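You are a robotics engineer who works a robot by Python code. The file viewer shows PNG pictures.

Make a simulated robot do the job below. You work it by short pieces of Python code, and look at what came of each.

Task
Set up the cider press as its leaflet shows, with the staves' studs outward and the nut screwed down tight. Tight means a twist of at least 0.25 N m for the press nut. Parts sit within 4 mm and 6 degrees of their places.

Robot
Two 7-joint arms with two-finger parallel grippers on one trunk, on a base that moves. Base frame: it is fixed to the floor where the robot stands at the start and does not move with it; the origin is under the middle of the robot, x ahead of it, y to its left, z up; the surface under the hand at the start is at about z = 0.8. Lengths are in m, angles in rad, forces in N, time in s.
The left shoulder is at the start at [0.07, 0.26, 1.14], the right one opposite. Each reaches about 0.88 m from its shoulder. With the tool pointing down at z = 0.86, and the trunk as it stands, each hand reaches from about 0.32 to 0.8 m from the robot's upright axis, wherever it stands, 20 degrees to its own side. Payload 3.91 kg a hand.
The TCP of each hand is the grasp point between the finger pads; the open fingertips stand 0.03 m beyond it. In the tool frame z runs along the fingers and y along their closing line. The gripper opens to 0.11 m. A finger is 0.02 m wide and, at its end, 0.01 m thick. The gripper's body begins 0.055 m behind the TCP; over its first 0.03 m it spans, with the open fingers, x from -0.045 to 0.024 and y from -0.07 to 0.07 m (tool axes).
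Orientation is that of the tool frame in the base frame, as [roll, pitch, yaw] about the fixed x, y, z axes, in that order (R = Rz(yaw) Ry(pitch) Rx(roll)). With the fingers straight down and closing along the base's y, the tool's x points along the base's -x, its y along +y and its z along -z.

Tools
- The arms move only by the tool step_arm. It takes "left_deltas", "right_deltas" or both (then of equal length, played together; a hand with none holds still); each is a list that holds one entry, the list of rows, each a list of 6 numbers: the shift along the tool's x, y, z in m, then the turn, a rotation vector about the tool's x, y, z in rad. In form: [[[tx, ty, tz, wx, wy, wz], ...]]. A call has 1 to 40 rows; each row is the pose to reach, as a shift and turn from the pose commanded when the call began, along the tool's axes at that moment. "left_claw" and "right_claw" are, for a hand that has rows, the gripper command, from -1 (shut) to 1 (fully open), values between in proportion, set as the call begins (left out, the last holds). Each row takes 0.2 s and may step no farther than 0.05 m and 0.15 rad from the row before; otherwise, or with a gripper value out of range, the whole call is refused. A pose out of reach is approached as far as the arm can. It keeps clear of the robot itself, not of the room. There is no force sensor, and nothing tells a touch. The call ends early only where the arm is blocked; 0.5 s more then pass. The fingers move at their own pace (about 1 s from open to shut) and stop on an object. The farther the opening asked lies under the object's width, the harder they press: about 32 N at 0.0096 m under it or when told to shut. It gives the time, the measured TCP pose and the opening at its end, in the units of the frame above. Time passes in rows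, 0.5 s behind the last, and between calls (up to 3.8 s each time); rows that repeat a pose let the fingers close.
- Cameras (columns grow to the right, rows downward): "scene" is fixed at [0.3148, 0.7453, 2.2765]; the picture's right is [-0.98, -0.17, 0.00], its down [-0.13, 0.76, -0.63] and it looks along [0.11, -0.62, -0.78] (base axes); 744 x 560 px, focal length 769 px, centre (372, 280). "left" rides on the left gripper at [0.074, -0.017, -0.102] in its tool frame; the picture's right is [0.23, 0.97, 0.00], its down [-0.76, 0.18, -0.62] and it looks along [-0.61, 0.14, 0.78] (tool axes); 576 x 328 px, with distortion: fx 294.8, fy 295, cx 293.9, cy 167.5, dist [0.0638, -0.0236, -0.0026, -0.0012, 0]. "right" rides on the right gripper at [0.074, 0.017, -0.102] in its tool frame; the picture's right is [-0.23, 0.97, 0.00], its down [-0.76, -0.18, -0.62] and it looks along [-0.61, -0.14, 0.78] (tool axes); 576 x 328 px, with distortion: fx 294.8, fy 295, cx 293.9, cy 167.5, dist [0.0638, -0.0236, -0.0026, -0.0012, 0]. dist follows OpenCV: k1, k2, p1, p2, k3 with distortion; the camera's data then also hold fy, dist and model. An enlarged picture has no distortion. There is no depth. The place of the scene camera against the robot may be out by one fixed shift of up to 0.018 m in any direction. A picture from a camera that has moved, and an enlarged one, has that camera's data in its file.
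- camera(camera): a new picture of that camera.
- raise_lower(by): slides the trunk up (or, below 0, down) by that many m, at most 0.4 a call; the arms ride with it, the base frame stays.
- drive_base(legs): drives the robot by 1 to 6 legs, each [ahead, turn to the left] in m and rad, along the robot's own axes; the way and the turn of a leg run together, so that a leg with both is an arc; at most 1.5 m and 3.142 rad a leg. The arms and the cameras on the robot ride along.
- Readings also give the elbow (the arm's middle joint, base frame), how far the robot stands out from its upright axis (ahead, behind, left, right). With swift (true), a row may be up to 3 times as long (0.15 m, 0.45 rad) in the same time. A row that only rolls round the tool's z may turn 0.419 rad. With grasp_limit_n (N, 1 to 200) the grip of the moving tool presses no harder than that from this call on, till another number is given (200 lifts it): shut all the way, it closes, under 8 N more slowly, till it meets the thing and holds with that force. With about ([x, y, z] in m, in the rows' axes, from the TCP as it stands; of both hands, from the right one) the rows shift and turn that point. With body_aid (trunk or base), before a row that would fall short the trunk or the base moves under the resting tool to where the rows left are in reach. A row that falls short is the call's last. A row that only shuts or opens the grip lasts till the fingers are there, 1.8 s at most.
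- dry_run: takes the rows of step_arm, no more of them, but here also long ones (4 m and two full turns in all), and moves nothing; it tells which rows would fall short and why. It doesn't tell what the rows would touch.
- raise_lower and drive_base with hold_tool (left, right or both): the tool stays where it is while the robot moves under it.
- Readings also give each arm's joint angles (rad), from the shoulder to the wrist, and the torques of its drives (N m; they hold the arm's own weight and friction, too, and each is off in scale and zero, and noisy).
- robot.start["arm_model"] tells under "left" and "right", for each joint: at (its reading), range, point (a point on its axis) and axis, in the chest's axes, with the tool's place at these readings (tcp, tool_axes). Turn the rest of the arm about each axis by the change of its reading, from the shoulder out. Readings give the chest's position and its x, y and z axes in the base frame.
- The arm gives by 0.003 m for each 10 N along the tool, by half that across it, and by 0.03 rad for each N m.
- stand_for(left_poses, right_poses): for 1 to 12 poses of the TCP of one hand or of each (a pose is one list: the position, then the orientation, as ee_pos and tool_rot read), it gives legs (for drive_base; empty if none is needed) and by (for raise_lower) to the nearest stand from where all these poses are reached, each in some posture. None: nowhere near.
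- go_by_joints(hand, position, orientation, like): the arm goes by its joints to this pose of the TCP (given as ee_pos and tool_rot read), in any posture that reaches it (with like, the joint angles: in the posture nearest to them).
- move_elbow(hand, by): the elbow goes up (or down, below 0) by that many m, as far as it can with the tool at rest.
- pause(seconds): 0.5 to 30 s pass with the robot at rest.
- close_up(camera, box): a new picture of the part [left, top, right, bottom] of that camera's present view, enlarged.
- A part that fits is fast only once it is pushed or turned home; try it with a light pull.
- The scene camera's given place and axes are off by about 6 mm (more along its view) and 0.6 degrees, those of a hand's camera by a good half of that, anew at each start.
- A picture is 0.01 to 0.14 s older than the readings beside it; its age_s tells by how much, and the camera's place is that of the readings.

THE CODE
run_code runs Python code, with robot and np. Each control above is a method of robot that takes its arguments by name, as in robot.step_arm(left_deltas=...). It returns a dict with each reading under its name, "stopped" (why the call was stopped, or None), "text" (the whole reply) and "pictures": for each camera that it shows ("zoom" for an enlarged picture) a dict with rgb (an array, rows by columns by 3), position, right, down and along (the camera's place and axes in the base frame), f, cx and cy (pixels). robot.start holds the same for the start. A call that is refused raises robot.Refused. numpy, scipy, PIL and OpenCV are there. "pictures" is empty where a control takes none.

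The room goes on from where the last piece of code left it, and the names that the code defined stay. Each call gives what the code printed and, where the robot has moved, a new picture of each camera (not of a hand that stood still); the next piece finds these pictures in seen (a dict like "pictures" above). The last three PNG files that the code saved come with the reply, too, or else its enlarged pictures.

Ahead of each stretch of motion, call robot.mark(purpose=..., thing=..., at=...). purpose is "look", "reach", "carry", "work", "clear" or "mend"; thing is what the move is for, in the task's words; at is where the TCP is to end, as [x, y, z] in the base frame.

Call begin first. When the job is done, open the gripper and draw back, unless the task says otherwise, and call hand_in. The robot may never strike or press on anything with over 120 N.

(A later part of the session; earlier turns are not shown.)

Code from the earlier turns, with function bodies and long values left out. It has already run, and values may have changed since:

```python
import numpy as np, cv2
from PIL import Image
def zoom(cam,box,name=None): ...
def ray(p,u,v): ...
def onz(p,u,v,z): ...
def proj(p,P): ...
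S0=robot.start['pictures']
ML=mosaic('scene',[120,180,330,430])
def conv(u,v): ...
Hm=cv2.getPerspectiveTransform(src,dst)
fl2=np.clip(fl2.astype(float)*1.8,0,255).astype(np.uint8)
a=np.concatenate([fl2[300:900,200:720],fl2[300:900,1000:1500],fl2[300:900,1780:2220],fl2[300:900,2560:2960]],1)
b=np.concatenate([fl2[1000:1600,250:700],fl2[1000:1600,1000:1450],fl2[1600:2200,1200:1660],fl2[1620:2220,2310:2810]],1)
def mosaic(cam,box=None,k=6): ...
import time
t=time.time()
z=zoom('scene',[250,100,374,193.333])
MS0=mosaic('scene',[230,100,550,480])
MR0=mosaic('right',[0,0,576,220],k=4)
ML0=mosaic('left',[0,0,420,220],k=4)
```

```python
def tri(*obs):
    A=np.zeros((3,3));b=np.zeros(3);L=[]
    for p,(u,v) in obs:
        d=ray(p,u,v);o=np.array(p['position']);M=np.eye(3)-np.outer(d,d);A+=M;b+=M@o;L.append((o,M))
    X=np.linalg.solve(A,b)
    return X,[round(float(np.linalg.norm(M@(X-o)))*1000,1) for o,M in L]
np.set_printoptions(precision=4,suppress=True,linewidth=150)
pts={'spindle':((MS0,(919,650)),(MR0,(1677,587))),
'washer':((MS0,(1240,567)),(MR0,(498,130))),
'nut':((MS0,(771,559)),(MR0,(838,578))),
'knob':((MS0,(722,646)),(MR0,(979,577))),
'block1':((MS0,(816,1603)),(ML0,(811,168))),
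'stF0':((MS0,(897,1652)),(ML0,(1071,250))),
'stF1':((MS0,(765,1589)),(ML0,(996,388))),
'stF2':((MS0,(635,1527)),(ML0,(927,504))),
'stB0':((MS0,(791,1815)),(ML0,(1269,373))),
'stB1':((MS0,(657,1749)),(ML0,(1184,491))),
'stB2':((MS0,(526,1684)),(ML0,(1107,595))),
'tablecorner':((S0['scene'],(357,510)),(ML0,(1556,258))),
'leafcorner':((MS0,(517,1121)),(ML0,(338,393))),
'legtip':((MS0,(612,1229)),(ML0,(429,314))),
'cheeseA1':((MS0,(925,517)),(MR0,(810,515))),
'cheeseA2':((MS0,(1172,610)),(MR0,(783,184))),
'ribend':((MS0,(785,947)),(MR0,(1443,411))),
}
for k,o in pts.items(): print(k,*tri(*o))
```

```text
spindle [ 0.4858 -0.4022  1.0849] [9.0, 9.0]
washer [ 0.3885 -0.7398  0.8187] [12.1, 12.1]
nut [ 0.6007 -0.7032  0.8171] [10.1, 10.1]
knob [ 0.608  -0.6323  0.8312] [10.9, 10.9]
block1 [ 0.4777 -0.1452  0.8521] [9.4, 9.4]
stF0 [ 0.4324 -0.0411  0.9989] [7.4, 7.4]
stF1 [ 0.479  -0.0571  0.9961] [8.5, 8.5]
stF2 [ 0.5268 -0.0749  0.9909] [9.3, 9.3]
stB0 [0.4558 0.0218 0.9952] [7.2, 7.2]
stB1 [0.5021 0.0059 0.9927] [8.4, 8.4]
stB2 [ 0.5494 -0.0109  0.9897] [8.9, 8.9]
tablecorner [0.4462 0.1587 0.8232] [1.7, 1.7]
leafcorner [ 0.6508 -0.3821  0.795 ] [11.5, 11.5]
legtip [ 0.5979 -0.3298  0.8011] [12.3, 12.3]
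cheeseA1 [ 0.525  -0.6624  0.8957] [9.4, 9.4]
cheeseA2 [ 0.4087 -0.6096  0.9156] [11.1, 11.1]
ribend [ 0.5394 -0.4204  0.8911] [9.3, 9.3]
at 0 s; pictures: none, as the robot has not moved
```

```python
from scipy.spatial.transform import Rotation as Rot
def RM(rpy): return Rot.from_euler('xyz',rpy).as_matrix()
def pose(st,h): return np.array(st[h+'_ee_pos']),RM(st[h+'_tool_rot'])
ST0=robot.start
def crop(p,c,half,scale=2,marks=None,gain=1.0,grid=20):
    cx,cy=int(c[0]),int(c[1]); 
    hx,hy=(half,half) if np.isscalar(half) else half
    M=np.array([[scale,0,-(cx-hx)*scale+(scale-1)/2],[0,scale,-(cy-hy)*scale+(scale-1)/2]],float)
    im=cv2.warpAffine(p['rgb'],M,(int(2*hx*scale),int(2*hy*scale)),flags=cv2.INTER_CUBIC)
    im=np.clip(im*gain,0,255).astype(np.uint8).copy()
    T=lambda u,v:(M[0,0]*u+M[0,2],M[1,1]*v+M[1,2])
    if grid:
        for u in range((cx-hx)//grid*grid+grid,cx+hx,grid):
            x=int(round(T(u,0)[0])); cv2.line(im,(x,0),(x,6),(255,255,0),1)
            if (u//grid)%2==0: cv2.putText(im,str(u),(x-14,18),0,0.38,(255,255,0),1)
        for v in range((cy-hy)//grid*grid+grid,cy+hy,grid):
            y=int(round(T(0,v)[1])); cv2.line(im,(0,y),(6,y),(255,255,0),1)
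            if (v//grid)%2==0: cv2.putText(im,str(v),(8,y+4),0,0.38,(255,255,0),1)
    if marks is not None:
        for u,v in marks:
            x,y=T(u,v)
            if abs(x)<1e4 and abs(y)<1e4: cv2.circle(im,(int(x*16),int(y*16)),2*16,(0,255,0),1,cv2.LINE_AA,4)
    return im
def save(im,n): Image.fromarray(im).save(n)
def fingerpts(st,h):
    p,R=pose(st,h); w=st[h+'_width']/2
    L=[[sx*0.01,sy*(w+t),0.03] for sy in(-1,1) for sx in (-1,1) for t in (0,0.01)]
    return p+np.array(L)@R.T
ML0b=mosaic('left',[370,110,480,230],k=4)
ims=[crop(MR0,(680,560),120,2,proj(MR0,fingerpts(ST0,'right'))),crop(MR0,(1640,350),120,2,proj(MR0,fingerpts(ST0,'right'))),
crop(ML0,(720,400),120,2,proj(ML0,fingerpts(ST0,'left'))),crop(ML0b,(130,160),120,2,proj(ML0b,fingerpts(ST0,'left')))]
ims2=[crop(MS0,(1180,420),120,2,proj(MS0,fingerpts(ST0,'right'))),crop(MS0,(1013,1480),120,2,proj(MS0,fingerpts(ST0,'left')))]
save(np.concatenate([np.concatenate(ims[:2]+ims2[:1],1),np.concatenate(ims[2:]+ims2[1:],1)],0),'f.png')
```

```text
at 0 s; pictures: f.png
```

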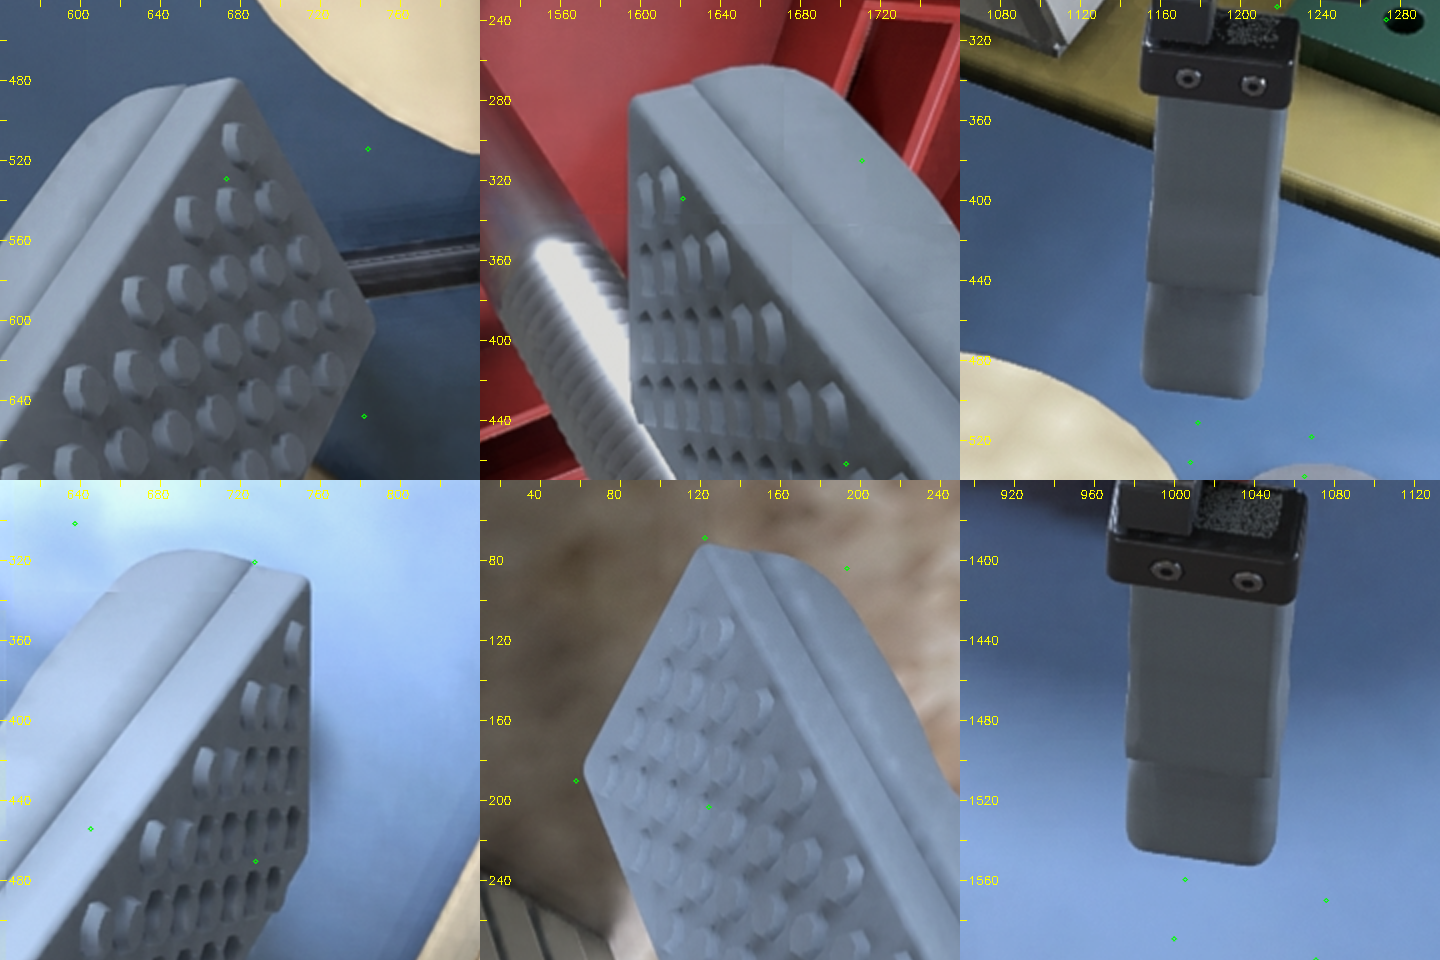

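```python
from scipy.optimize import least_squares
class BA:
    def __init__(s): s.P={}; s.views={}; s.obs=[]; s.extra=[]
    def par(s,n,v,sig=None):
        v=np.atleast_1d(np.array(v,float))
        s.P[n]=dict(v=v.copy(),v0=v.copy(),sig=None if sig is None else np.broadcast_to(np.array(sig,float),v.shape).copy())
    def view(s,n,cam,pic,st=None,same=None):
        s.views[n]=dict(cam=cam,pic=pic,st=st,nz=same or n)
        if cam!='scene' and same is None: s.par('nz_'+n,np.zeros(6),[.0005]*3+[.001]*3)
    def camera(s,n,V,noise=True):
        w=s.views[n]; return corr(w['pic'],w['cam'],V,V.get('nz_'+w['nz']) if noise else None)
    def add(s,view,fn,uv,sig=1.5,tag='',noise=True): s.obs.append((view,fn,np.array(uv,float),sig,tag,noise))
    def pt(s,name,*vo,sig=1.5):
        if name not in s.P: s.par(name,tri(*[(s.camera(v,s.V()),uv) for v,uv in vo])[0])
        for v,uv in vo: s.add(v,lambda V,name=name:V[name],uv,sig,name)
    def V(s): return {k:p['v'] for k,p in s.P.items()}
    def res(s,V,detail=False):
        C={};out=[];D=[]
        for v,fn,uv,sig,tag,nz in s.obs:
            if (v,nz) not in C: C[v,nz]=s.camera(v,V,nz)
            e=pj(C[v,nz],fn(V))-uv; out.append(e/sig); D.append((v,tag,e))
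        if detail: return D
        for f in s.extra: out.append(np.atleast_1d(f(V)))
        for k,p in s.P.items():
            if p['sig'] is not None: out.append((V[k]-p['v0'])/p['sig'])
        return np.concatenate(out)
    def solve(s,free=None,show=3.0):
        ks=[k for k in s.P if free is None or k in free]; V0=s.V()
        ix=np.cumsum([0]+[len(V0[k]) for k in ks])
        def un(x):
            V=dict(V0); V.update({k:x[ix[i]:ix[i+1]] for i,k in enumerate(ks)}); return V
        r=least_squares(lambda x:s.res(un(x)),np.concatenate([V0[k] for k in ks]),x_scale=1e-3,loss='soft_l1',f_scale=2.0,max_nfev=40)
        V=un(r.x); cov=np.linalg.pinv(r.jac.T@r.jac); sd=np.sqrt(np.diag(cov))
        for i,k in enumerate(ks): s.P[k]['v']=V[k].copy(); s.P[k]['sd']=sd[ix[i]:ix[i+1]]
        D=s.res(V,True); print('rms px',np.sqrt(np.mean([e@e for _,_,e in D])),'cost',r.cost,'n',len(D))
        for v,t,e in D:
            if np.linalg.norm(e)>show: print('  big',v,t,e.round(1))
    def show(s,*ks):
        for k in ks: print(k,s.P[k]['v'],'+-',s.P[k].get('sd'))
def rv(w):
    t=np.linalg.norm(w)
    if t<1e-12: return np.eye(3)
    k=np.array([[0,-w[2],w[1]],[w[2],0,-w[0]],[-w[1],w[0],0]])/t
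    return np.eye(3)+np.sin(t)*k+(1-np.cos(t))*k@k
def corr(pic,cam,V=None,nz=None):
    if V is None: V=B.V()
    c=V['cam_'+cam].copy()
    if nz is not None: c=c+nz
    R=np.stack([pic['right'],pic['down'],pic['along']],1)
    U,_,Wt=np.linalg.svd(R); R=U@Wt
    R2=R@rv(c[3:]); o=dict(pic); o.update(position=pic['position']+R@c[:3],right=R2[:,0],down=R2[:,1],along=R2[:,2]); return o
def pj(c,X):
    d=X-c['position']; z=d@c['along']; x=d@c['right']/z; y=d@c['down']/z
    if 'dist' in c:
        k1,k2,p1,p2,k3=c['dist']; r2=x*x+y*y; q=1+k1*r2+k2*r2*r2
        x,y=x*q+2*p1*x*y+p2*(r2+2*x*x),y*q+p1*(r2+2*y*y)+2*p2*x*y
    return np.array([c['cx']+c['f']*x,c['cy']+c.get('fy',c['f'])*y])
def Rz(a): return np.array([[np.cos(a),-np.sin(a),0],[np.sin(a),np.cos(a),0],[0,0,1]])
B=BA()
B.par('cam_scene',np.zeros(6),[.014,.014,.016,.01,.01,.01])
for h in('left','right'): B.par('cam_'+h,np.zeros(6),[.004,.004,.005,.007,.007,.007])
B.view('S0','scene',MS0);B.view('R0','right',MR0,ST0);B.view('L0','left',ML0,ST0);B.view('L0b','left',ML0b,ST0,same='L0')
B.par('fing',[0.0098,0.0003,0.0298],[.0005,.0005,.0005])
def fp(st,h,sx,sy):
    p,R=pose(st,h); w=st[h+'_width']/2
    return lambda V:p+R@np.array([sx*V['fing'][0],sy*(w+V['fing'][1]),V['fing'][2]])
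for v,h,sx,sy,uv,sg in [('R0','right',1,-1,(679,479),2),('R0','right',-1,-1,(748,603),2),('R0','right',1,1,(1595,277),2),('R0','right',-1,1,(1595,422),6),
  ('L0','left',1,-1,(755,327),2),('L0','left',-1,-1,(754,466),4),('L0b','left',1,1,(123,71),2),('L0b','left',-1,1,(61,184),2)]:
    B.add(v,fp(ST0,h,sx,sy),uv,sg,'fing',noise=False)
for h,uv in (('right',(1180,497.5)),('left',(1012,1549))):
    p,R=pose(ST0,h); X=p+R@np.array([0,ST0[h+'_width']/2+0.008,0.029]); B.add('S0',lambda V,X=X:X,uv,4,'ftip')
# press: cx,cy,yaw,ztop ; sock: Rin,Rout,halfwidth
B.par('press',[0.49,-0.39,-0.33,0.89]);B.par('sock',[0.06,0.08,0.016])
def sk(i,out,side):
    return lambda V:np.array([V['press'][0],V['press'][1],V['press'][3]])+Rz(V['press'][2]+i*np.pi/6)@np.array([V['sock'][out],side*V['sock'][2],0])
def addsock(view,i,*uvs,sig=2):  # order: inner cw, inner ccw, outer cw, outer ccw
    for (o,sd),uv in zip([(0,-1),(0,1),(1,-1),(1,1)],uvs):
        if uv is not None: B.add(view,sk(i,o,sd),uv,sig,f'sock{i}_{o}{sd}')
addsock('R0',0,(1401,450),(1488,454),(1391,495),(1480,499))
addsock('R0',11,(1322,399),(1390,443),(1289,435),(1358,482))
addsock('R0',10,(1277,307),(1316,393),(1229,331),(1270,412))
addsock('R0',9,(1292,195),(1279,298),(1233,193),(1223,296))
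addsock('R0',8,(1363,92),(1298,186),(1315,51),(1249,149))
addsock('R0',4,(1714,218),(1694,117),(1775,192),(1759,90))
addsock('S0',0,(781,885),(744,942),(738,868),(701,927))
addsock('S0',11,(853,846),(785,881),(829,817),(760,852))
addsock('S0',1,(741,948),(744,1011),(694,949),(696,1013))
addsock('S0',2,(744,1016),(790,1073),(704,1035),(751,1093))
addsock('S0',3,(797,1075),(873,1106),(774,1110),(850,1141))
addsock('L0',1,(64,273),(160,274),(88,323),(182,323))
addsock('L0',2,(164,271),(219,228),(211,312),(264,273))
addsock('L0',3,(222,224),(228,136),(280,247),(288,166))
nm={id(MS0):'S0',id(MR0):'R0',id(ML0):'L0'}
for k in ['spindle','washer','nut','knob','block1','leafcorner','legtip']:
    B.pt(k,*[(nm[id(p)],uv) for p,uv in pts[k]],sig=2.5)
for k in ['stF0','stF1','stF2','stB0','stB1','stB2']:
    B.pt(k,*[(nm[id(p)],uv) for p,uv in pts[k]],sig=2)
B.extra.append(lambda V:np.array([V[k][2]-V['stF0'][2] for k in ['stF1','stF2','stB0','stB1','stB2']])/0.0007)
B.extra.append(lambda V:(V['spindle'][:2]-V['press'][:2])/0.0007)
B.solve(show=4)
B.show(*B.P)
```

```text
rms px 2.001974533469645 cost 34.54303509472653 n 92
  big R0 fing [1.6 9.8]
  big L0 sock1_01 [-4.4  0.5]
  big L0 sock1_1-1 [ 5.9 -0.8]
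cam_scene [ 0.0008 -0.0038 -0.011  -0.0101  0.0042  0.0031] +- [0.0045 0.005  0.0068 0.0032 0.0029 0.003 ]
cam_left [-0.0008  0.0008 -0.0064 -0.0027 -0.0049 -0.0041] +- [0.0005 0.0007 0.0013 0.0038 0.0029 0.0019]
cam_right [ 0.0053  0.0041  0.0052 -0.002   0.0018  0.0019] +- [0.0007 0.0006 0.0013 0.0036 0.004  0.0021]
nz_R0 [ 0.     -0.0001 -0.      0.      0.0001 -0.0003] +- [0.0005 0.0005 0.0005 0.001  0.001  0.001 ]
nz_L0 [-0.0002  0.0001 -0.0001 -0.0001 -0.0002 -0.0001] +- [0.0005 0.0005 0.0005 0.001  0.001  0.001 ]
fing [0.0097 0.0007 0.0297] +- [0.0001 0.0004 0.0005]
press [ 0.4829 -0.3954 -0.3042  0.9028] +- [0.0011 0.001  0.0024 0.002 ]
sock [0.0669 0.0852 0.0163] +- [0.0003 0.0003 0.0001]
spindle [ 0.4831 -0.3959  1.0836] +- [0.001  0.0009 0.0014]
washer [ 0.3876 -0.7438  0.7971] +- [0.0018 0.0058 0.0078]
nut [ 0.5932 -0.6858  0.8252] +- [0.0023 0.0034 0.0046]
knob [ 0.6021 -0.6189  0.8356] +- [0.0022 0.0027 0.004 ]
block1 [ 0.4791 -0.1525  0.8251] +- [0.0017 0.0017 0.0042]
leafcorner [ 0.6416 -0.3724  0.8045] +- [0.0024 0.003  0.0049]
legtip [ 0.5928 -0.3267  0.801 ] +- [0.0022 0.0028 0.0048]
stF0 [ 0.4317 -0.0421  0.9816] +- [0.001  0.0008 0.0019]
stF1 [ 0.4791 -0.0578  0.9819] +- [0.0012 0.0009 0.002 ]
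stF2 [ 0.5262 -0.0747  0.9817] +- [0.0013 0.0009 0.002 ]
stB0 [0.4552 0.024  0.9815] +- [0.0011 0.001  0.002 ]
stB1 [0.5021 0.0078 0.9816] +- [0.0013 0.001  0.002 ]
stB2 [ 0.5492 -0.009   0.9816] +- [0.0014 0.001  0.002 ]
at 0 s; pictures: none, as the robot has not moved
```

```python
save(crop(MS0,(830,1870),(170,270),3,gain=1.5),'a.png')
save(crop(ML0,(1160,280),(230,270),3,gain=1.2),'b.png')
save(np.concatenate([crop(MS0,(790,1000),(130,200),4,gain=1.6),crop(MR0,(1320,250),(130,200),4,gain=1.6)],1),'c.png')
```

```text
at 0 s; pictures: a.png, b.png
```

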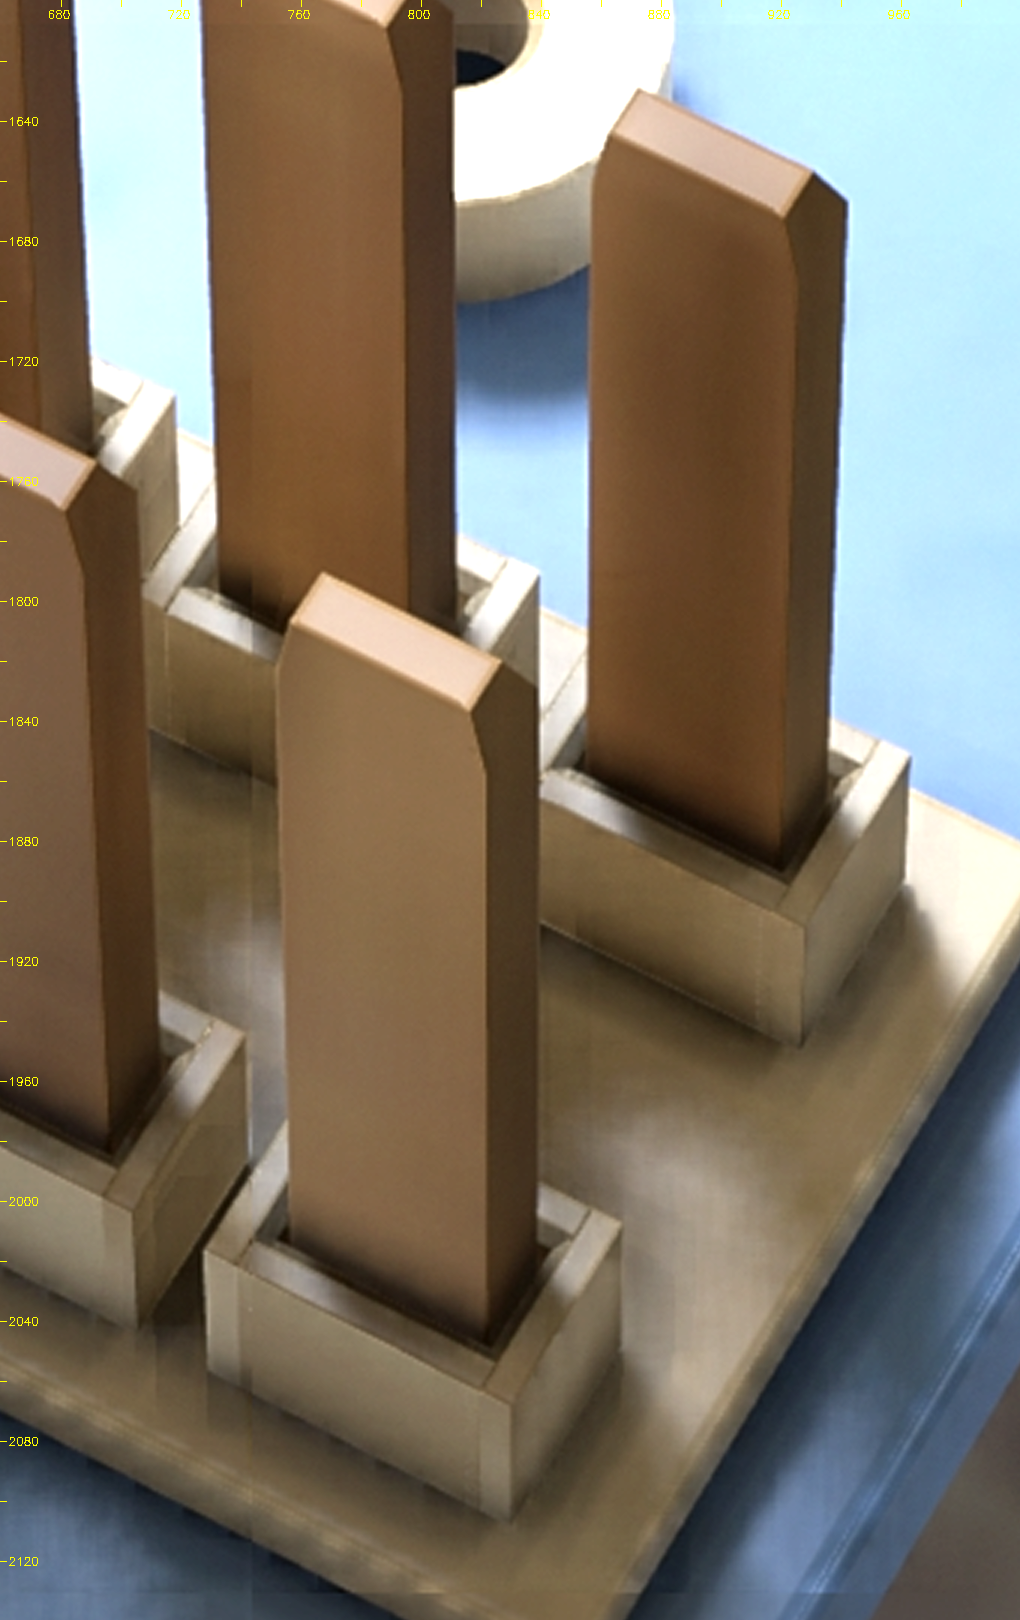

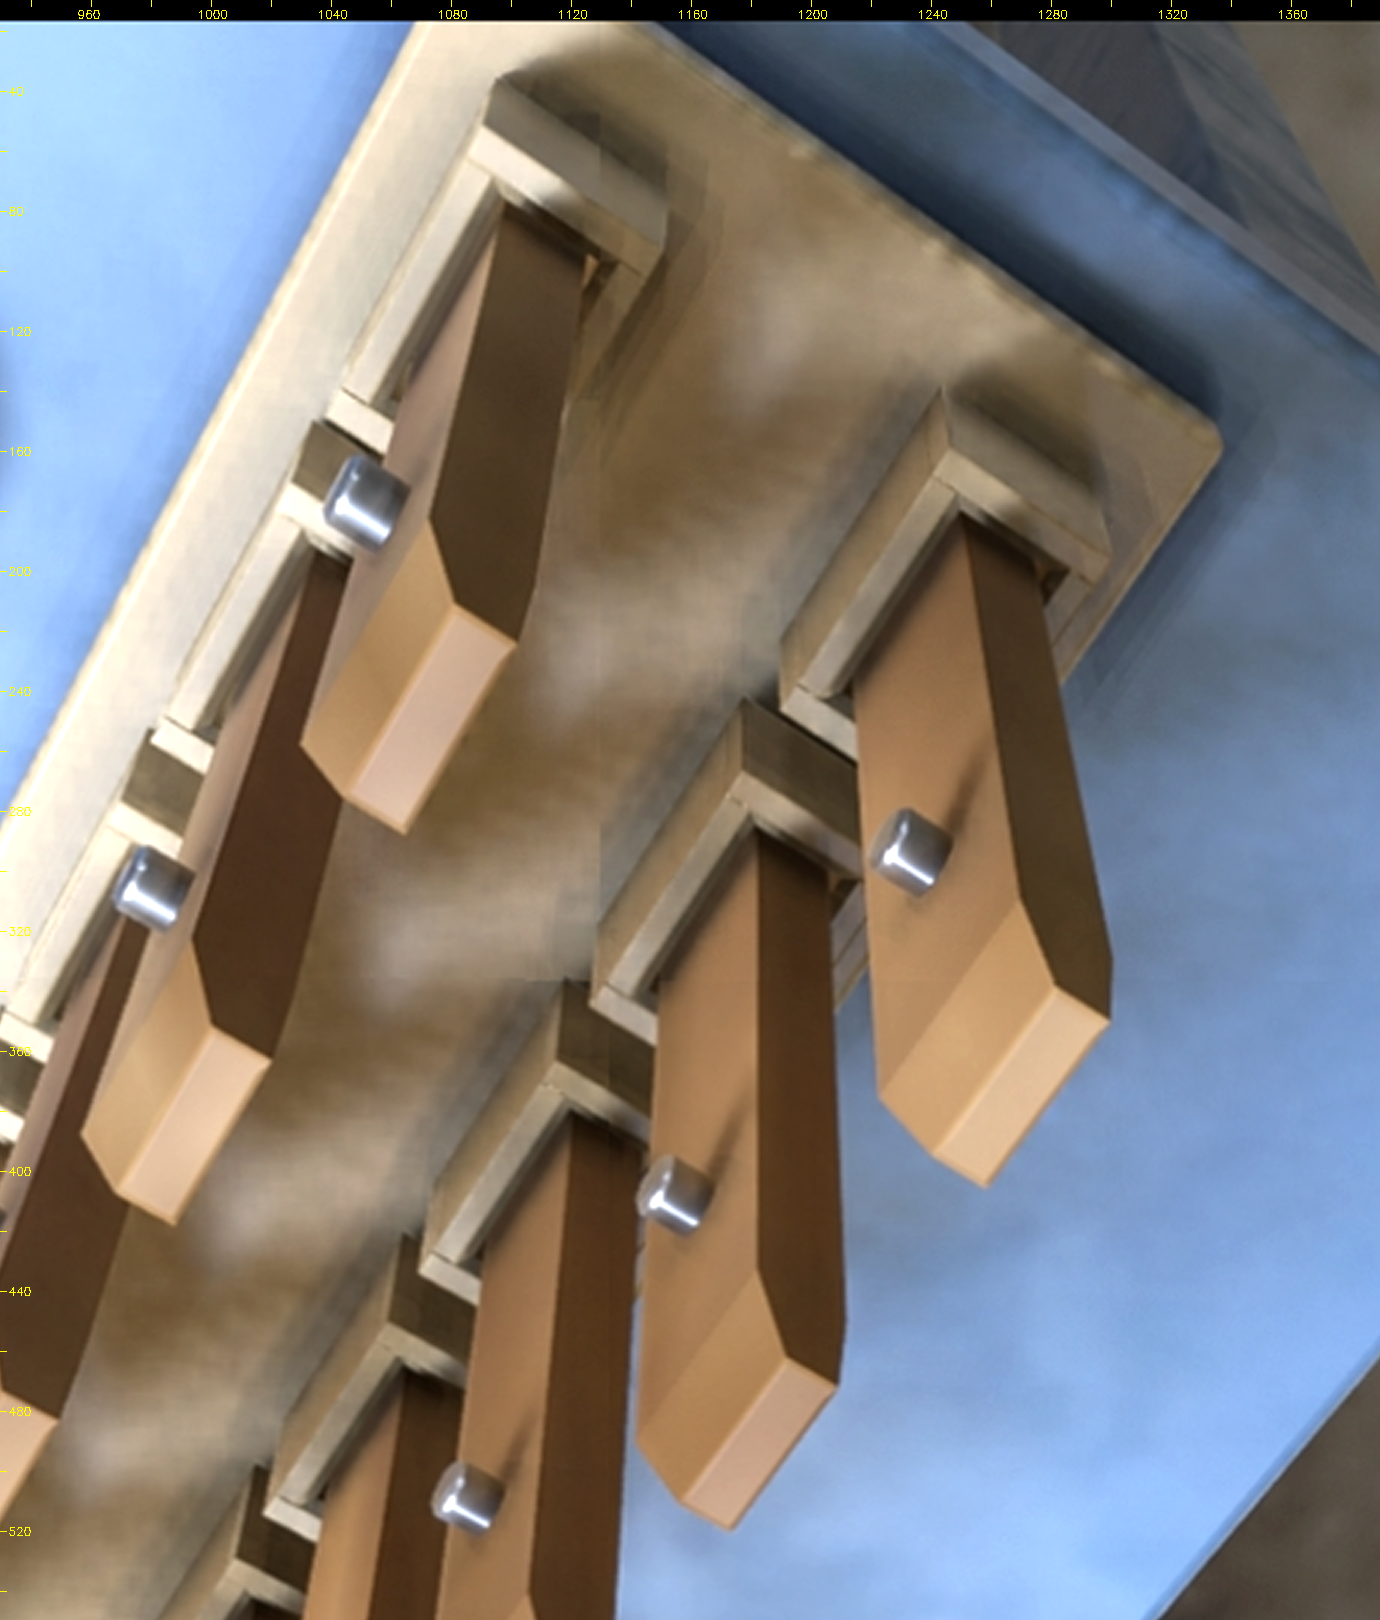

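View /workdir/runs/start0/c.png

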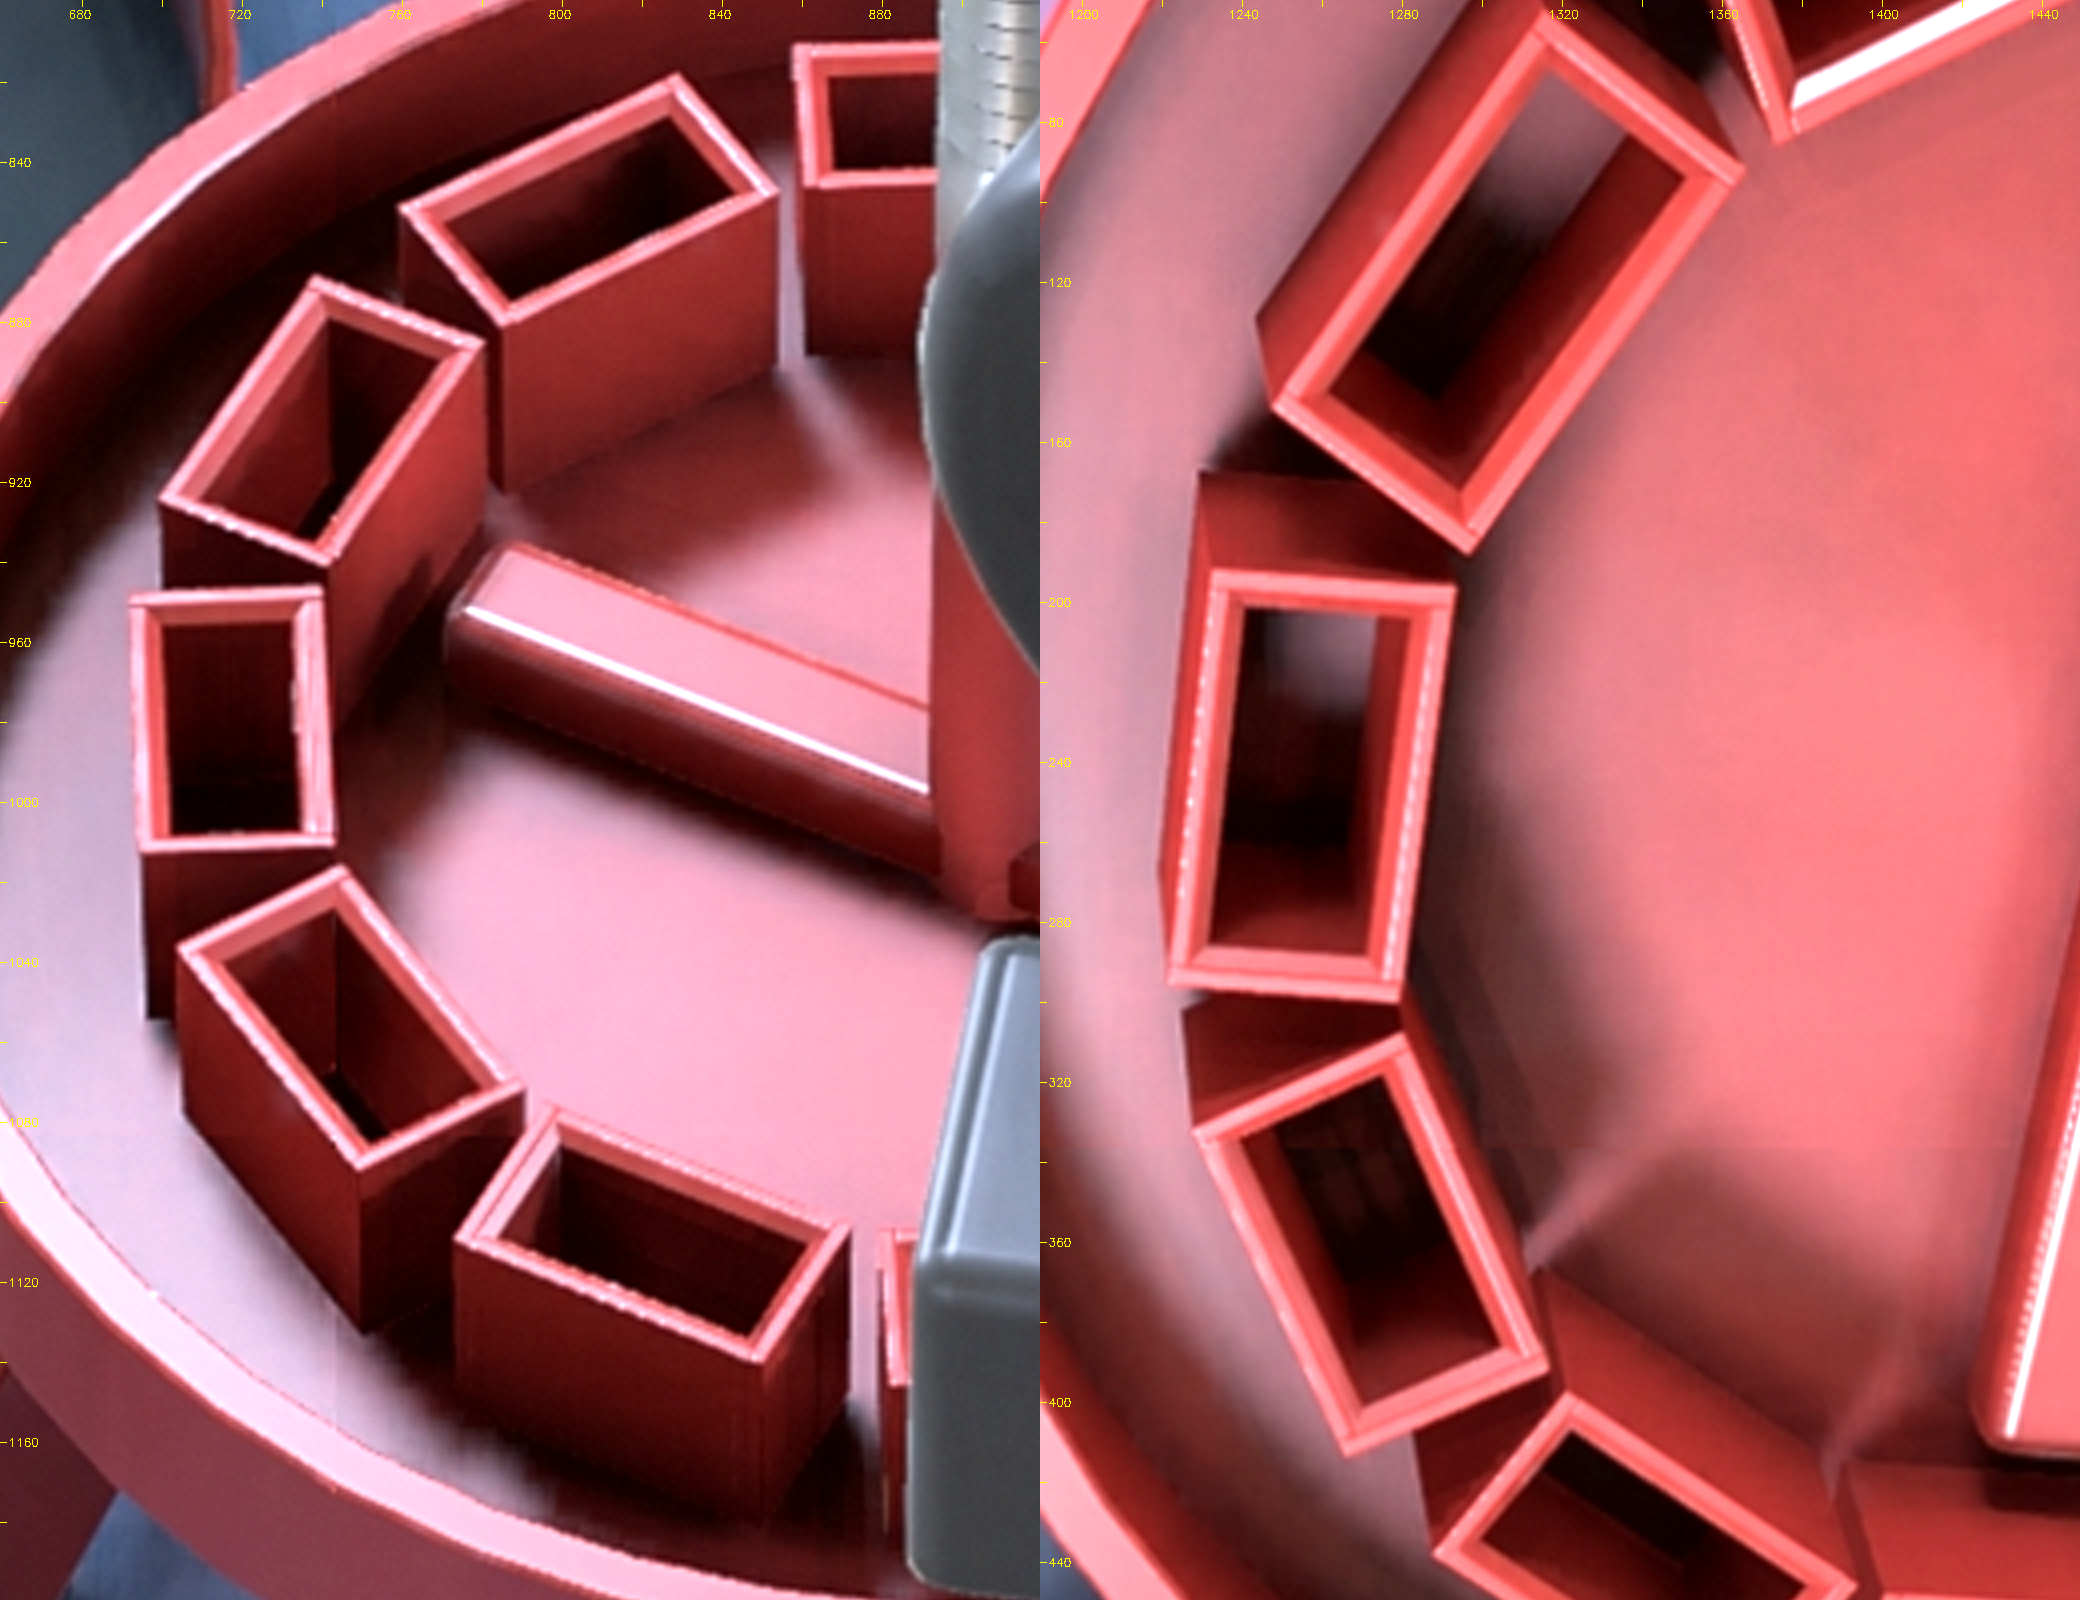

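```python
# drop simple stave points, use a model
B.obs=[o for o in B.obs if not o[4].startswith('st')]
B.extra=B.extra[1:]
for k in ['stF0','stF1','stF2','stB0','stB1','stB2']: del B.P[k]
B.par('rack',[0.4317,-0.0421,-0.33,0.9816]); B.par('rackp',[0.05,0.07,0.0]); B.par('stv',[0.0125,-0.003,0.004,0.006,0.01]) # halfw, top y-, top y+, halfthick, chamfer h
for r in range(2):
    for i in range(6): B.par(f'd{r}{i}',[0,0],0.0005)
def stc(V,r,i):
    return np.array([V['rack'][0],V['rack'][1],V['rack'][3]])+Rz(V['rack'][2])@np.array([i*V['rackp'][0]+r*V['rackp'][2]+V[f'd{r}{i}'][0],r*V['rackp'][1]+V[f'd{r}{i}'][1],0])
def stp(r,i,sx,kind):
    def f(V):
        s=V['stv']; y,z={'t-':(s[1],0),'t+':(s[2],0),'c-':(-s[3],-s[4]),'c+':(s[3],-s[4])}[kind]
        return stc(V,r,i)+Rz(V['rack'][2])@np.array([sx*s[0],y,z])
    return f
sc={(0,0):[(873,380),(931,407),(922,423),(863,394)],(0,1):[(742,317),(799,343),(789,360),(732,333)],(0,2):[(612,256),(669,282),(659,297),(602,272)],
(0,3):[(487,196),(543,222),(532,237),(476,212)],(0,4):[(362,137),(417,162),(407,177),(351,152)],(0,5):[(241,79),(295,104),(284,119),(230,94)],
(1,0):[(767,541),(827,570),(816,587),(756,558)],(1,1):[(632,476),(692,504),(682,520),(622,492)],(1,2):[(503,412),(560,439),(549,456),(492,428)],
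(1,3):[(374,348),(431,375),(420,392),(363,364)],(1,4):[(249,286),(305,313),(293,329),(237,302)],(1,5):[(126,225),(182,251),(170,267),(113,241)]}
for (r,i),c in sc.items():
    for (sx,k),(u,v) in zip([(1,'t-'),(-1,'t-'),(-1,'t+'),(1,'t+')],c): B.add('S0',stp(r,i,sx,k),(u,v+1250),1.5,f'sv{r}{i}')
B.add('S0',stp(0,0,-1,'c-'),(942.5,1667.5),1.5,'svc');B.add('S0',stp(0,0,-1,'c+'),(925.5,1692),3,'svc');B.add('S0',stp(1,0,-1,'c+'),(821.5,1856),2,'svc');B.add('S0',stp(1,0,-1,'c-'),(839.5,1829),1.5,'svc')
cb=lambda x,y:(930+(x-1)/3,10+(y-1)/3)
for (r,i),c in {(0,0):[(346,793),(455,602),(518,643),(405,835),(301,743),(430,520)],(0,1):[(116,1192),(213,1024),(272,1060),(175,1226),(82,1132),(193,938)],
  (1,0):[(932,1155),(1055,985),(1110,1020),(986,1188),(879,1096),(1020,897)],(1,1):[(680,1500),(786,1356),(837,1388),(731,1530),(636,1441),(759,1269)]}.items():
    for (sx,k),uv in zip([(1,'t-'),(-1,'t-'),(-1,'t+'),(1,'t+'),(1,'c-'),(-1,'c-')],c): B.add('L0',stp(r,i,sx,k),cb(*uv),1.2,f'sv{r}{i}')
# socket bottoms give the floor height
B.par('zfloor',0.88)
def skb(i,out,side):
    f=sk(i,out,side); return lambda V:np.array([*f(V)[:2],V['zfloor'][0]])
cs=lambda x,y:(660+(x-1.5)/4,800+(y-1.5)/4); cr=lambda x,y:(1190+(x-1040-1.5)/4,50+(y-1.5)/4)
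for v,f,uv in [('S0',skb(11,0,-1),cs(779,368)),('S0',skb(11,0,1),cs(505,492)),('S0',skb(1,1,1),cs(147,1020)),('S0',skb(2,1,1),cs(362,1333)),('S0',skb(2,1,-1),cs(184,1110)),('R0',skb(9,1,-1),cr(1199,470)),('R0',skb(10,1,-1),cr(1182,1010)),('R0',skb(8,1,1),cr(1256,318))]:
    B.add(v,f,uv,2,'skb')
# rack pocket top/bottom
ca=lambda x,y:(660+(x-1)/3,1600+(y-1)/3)
B.pt('pk_top',('S0',ca(512,1402)),('L0',cb(1110,556)),sig=2); B.pt('pk_top2',('S0',ca(622,1224)),('L0',cb(950,450)),sig=2);B.pt('pk_bot2',('S0',ca(622,1352)),('L0',cb(943,390)),sig=3)
B.pt('pk_topF',('S0',ca(910,756)),('L0',cb(483,125)),sig=2);B.pt('pk_botF',('S0',ca(907,880)),('L0',cb(497,78)),sig=3)
B.extra.append(lambda V:np.array([V['pk_top'][2]-V['pk_top2'][2],V['pk_topF'][2]-V['pk_top2'][2],V['pk_bot2'][2]-V['pk_botF'][2],*(V['pk_bot2']-V['pk_top2'])[:2],*(V['pk_botF']-V['pk_topF'])[:2]])/0.0004)
B.solve(show=3.5)
B.show(*[k for k in B.P if k[0]!='d'])
print([B.P[f'd{r}{i}']['v']*1000 for r in range(2) for i in range(6)])
```

```text
rms px 2.0198455082149978 cost 109.37256903140617 n 174
  big R0 fing [1.6 9.5]
  big S0 ftip [-1.9 -3.8]
  big R0 sock11_01 [3.  2.1]
  big L0 sock1_01 [-4.4  0.4]
  big L0 sock1_1-1 [ 5.9 -0.9]
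  big S0 svc [-3.6 -0.4]
  big L0 sv00 [ 3.3 -6.1]
  big L0 sv00 [-3.   2.9]
  big L0 sv01 [ 2.7 -4.8]
  big L0 sv01 [-2.6  3.5]
  big L0 sv10 [ 2.9 -5.2]
  big L0 sv10 [-3.5  3.9]
  big L0 sv11 [ 2.1 -4.5]
  big L0 sv11 [-3.5  3. ]
cam_scene [ 0.0033 -0.0008 -0.0092 -0.0082  0.0026  0.0047] +- [0.0039 0.0043 0.0062 0.0029 0.0026 0.0026]
cam_left [-0.0008  0.0008 -0.0067 -0.0032 -0.0052 -0.0046] +- [0.0005 0.0006 0.0012 0.0034 0.0027 0.0018]
cam_right [ 0.0053  0.0039  0.005  -0.0034  0.0018  0.0022] +- [0.0007 0.0006 0.0012 0.0035 0.0039 0.0021]
nz_R0 [ 0.     -0.0001 -0.     -0.      0.0001 -0.0003] +- [0.0005 0.0005 0.0005 0.001  0.001  0.001 ]
nz_L0 [-0.0003  0.0002 -0.0001 -0.0001 -0.0003 -0.0002] +- [0.0005 0.0005 0.0005 0.001  0.001  0.001 ]
fing [0.0097 0.0007 0.0297] +- [0.0001 0.0004 0.0005]
press [ 0.4832 -0.3954 -0.3045  0.9034] +- [0.001  0.001  0.0023 0.002 ]
sock [0.0669 0.0852 0.0163] +- [0.0003 0.0003 0.0001]
spindle [ 0.4832 -0.3959  1.0838] +- [0.001  0.0008 0.0014]
washer [ 0.3879 -0.7433  0.7983] +- [0.0017 0.0056 0.0074]
nut [ 0.5934 -0.6856  0.8264] +- [0.0022 0.0033 0.0044]
knob [ 0.6023 -0.6188  0.8367] +- [0.0021 0.0026 0.0039]
block1 [ 0.4795 -0.1528  0.8254] +- [0.0016 0.0017 0.004 ]
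leafcorner [ 0.6419 -0.3726  0.8054] +- [0.0023 0.003  0.0047]
legtip [ 0.5931 -0.3269  0.8018] +- [0.0021 0.0027 0.0047]
rack [ 0.4307 -0.0447 -0.3396  0.9821] +- [0.0009 0.0008 0.003  0.0018]
rackp [0.05   0.0697 0.0002] +- [0.0003 0.0004 0.0004]
stv [ 0.0112 -0.0005  0.0065  0.0054  0.0127] +- [0.0001 0.0004 0.0004 0.0004 0.0006]
zfloor [0.8779] +- [0.0021]
pk_top [0.4404 0.0399 0.8417] +- [0.0013 0.0013 0.0028]
pk_top2 [0.432  0.016  0.8417] +- [0.0013 0.0012 0.0027]
pk_bot2 [0.4321 0.0161 0.8113] +- [0.0013 0.0012 0.0033]
pk_topF [ 0.4086 -0.0499  0.8417] +- [0.0012 0.0011 0.0028]
pk_botF [ 0.4086 -0.05    0.8113] +- [0.0012 0.0011 0.0033]
[array([-0.0425, -0.048 ]), array([ 0.0011, -0.0227]), array([0.108 , 0.0383]), array([-0.164 ,  0.0222]), array([0.0952, 0.0115]), array([ 0.0009, -0.0013]), array([-0.0378, -0.013 ]), array([0.0271, 0.0848]), array([0.0061, 0.1517]), array([0.0891, 0.0355]), array([-0.0013, -0.0255]), array([-0.0833, -0.2378])]
at 0 s; pictures: none, as the robot has not moved
```

```python
B.par('stv',[0.0112,-0.002,0.005,0.006,0.0127,0.013])
def stp(r,i,sx,kind):
    def f(V):
        s=V['stv']; w,y,z={'t-':(s[0],s[1],0),'t+':(s[0],s[2],0),'c-':(s[5],-s[3],-s[4]),'c+':(s[5],s[3],-s[4])}[kind]
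        return stc(V,r,i)+Rz(V['rack'][2])@np.array([sx*w,y,z])
    return f
B.obs=[o for o in B.obs if not o[4].startswith('sv')]
for (r,i),c in sc.items():
    for (sx,k),(u,v) in zip([(1,'t-'),(-1,'t-'),(-1,'t+'),(1,'t+')],c): B.add('S0',stp(r,i,sx,k),(u,v+1250),1.5,f'sv{r}{i}')
B.add('S0',stp(0,0,-1,'c-'),(942.5,1667.5),1.5,'svc');B.add('S0',stp(0,0,-1,'c+'),(925.5,1692),2,'svc');B.add('S0',stp(1,0,-1,'c+'),(821.5,1856),1.5,'svc');B.add('S0',stp(1,0,-1,'c-'),(839.5,1829),1.5,'svc')
for (r,i),c in {(0,0):[(346,793),(455,602),(518,643),(405,835),(301,743),(430,520)],(0,1):[(116,1192),(213,1024),(272,1060),(175,1226),(82,1132),(193,938)],
  (1,0):[(932,1155),(1055,985),(1110,1020),(986,1188),(879,1096),(1020,897)],(1,1):[(680,1500),(786,1356),(837,1388),(731,1530),(636,1441),(759,1269)]}.items():
    for (sx,k),uv in zip([(1,'t-'),(-1,'t-'),(-1,'t+'),(1,'t+'),(1,'c-'),(-1,'c-')],c): B.add('L0',stp(r,i,sx,k),cb(*uv),1.2,f'sv{r}{i}')
B.add('L0',stp(1,0,-1,'c+'),cb(1113,962),2,'svc');B.add('L0',stp(1,1,-1,'c+'),cb(847,1325),2,'svc')
B.solve(show=3.5); B.show('cam_scene','cam_left','cam_right','press','rack','rackp','stv','zfloor','pk_bot2')
S=B.camera('S0',B.V());Rr=B.camera('R0',B.V());Ll=B.camera('L0',B.V())
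for (u,v) in [(1052-0,0)]: pass
for n,uv in [('studF0',cb(345,503)),('studB0',cb(893,850))]:
    # stud tip lies ~ on plane y=-0.012 of stave frame
    r=0 if 'F' in n else 1; c=stc(B.V(),r,0); nrm=Rz(B.V()['rack'][2])[:,1]; d=ray(Ll,*uv); 
    xx=Rz(B.V()['rack'][2])[:,0]; t=((c-Ll['position'])@xx)/(d@xx); print(n,Rz(B.V()['rack'][2]).T@(Ll['position']+t*d-c))
save(crop(MS0,(880,430),(340,340),2,gain=1.5),'a.png')
save(crop(MS0,(1420,680),(260,200),3,gain=1.1),'b.png')
save(crop(MR0,(850,470),(300,410),2,gain=1.4),'c.png')
```

```text
rms px 1.585789385044703 cost 47.290652181296444 n 176
  big R0 fing [1.6 9.7]
  big S0 ftip [-1.6 -3.6]
  big S0 ftip [ 1.2 -3.3]
  big R0 sock11_01 [3.  2.1]
  big L0 sock1_01 [-4.4  0.4]
  big L0 sock1_1-1 [ 5.9 -0.9]
cam_scene [ 0.0016  0.     -0.0093 -0.0078  0.0037  0.0034] +- [0.0039 0.0042 0.0061 0.0028 0.0025 0.0025]
cam_left [-0.0009  0.001  -0.0069 -0.0024 -0.0047 -0.0043] +- [0.0005 0.0006 0.0013 0.0033 0.0027 0.0018]
cam_right [ 0.0053  0.0041  0.0048 -0.0028  0.0019  0.0019] +- [0.0007 0.0006 0.0012 0.0034 0.0039 0.0021]
press [ 0.4829 -0.3954 -0.3042  0.9035] +- [0.001  0.001  0.0023 0.0019]
rack [ 0.4307 -0.0443 -0.3384  0.9819] +- [0.0009 0.0008 0.0029 0.0018]
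rackp [0.0499 0.0697 0.0002] +- [0.0002 0.0004 0.0004]
stv [ 0.011  -0.0009  0.006   0.0058  0.0117  0.0129] +- [0.0001 0.0002 0.0002 0.0002 0.0003 0.0001]
zfloor [0.8779] +- [0.0021]
pk_bot2 [0.4315 0.0161 0.8115] +- [0.0013 0.0012 0.0032]
studF0 [-0.     -0.0114 -0.0439]
studB0 [-0.     -0.0117 -0.0454]
at 0 s; pictures: a.png, b.png, c.png
```

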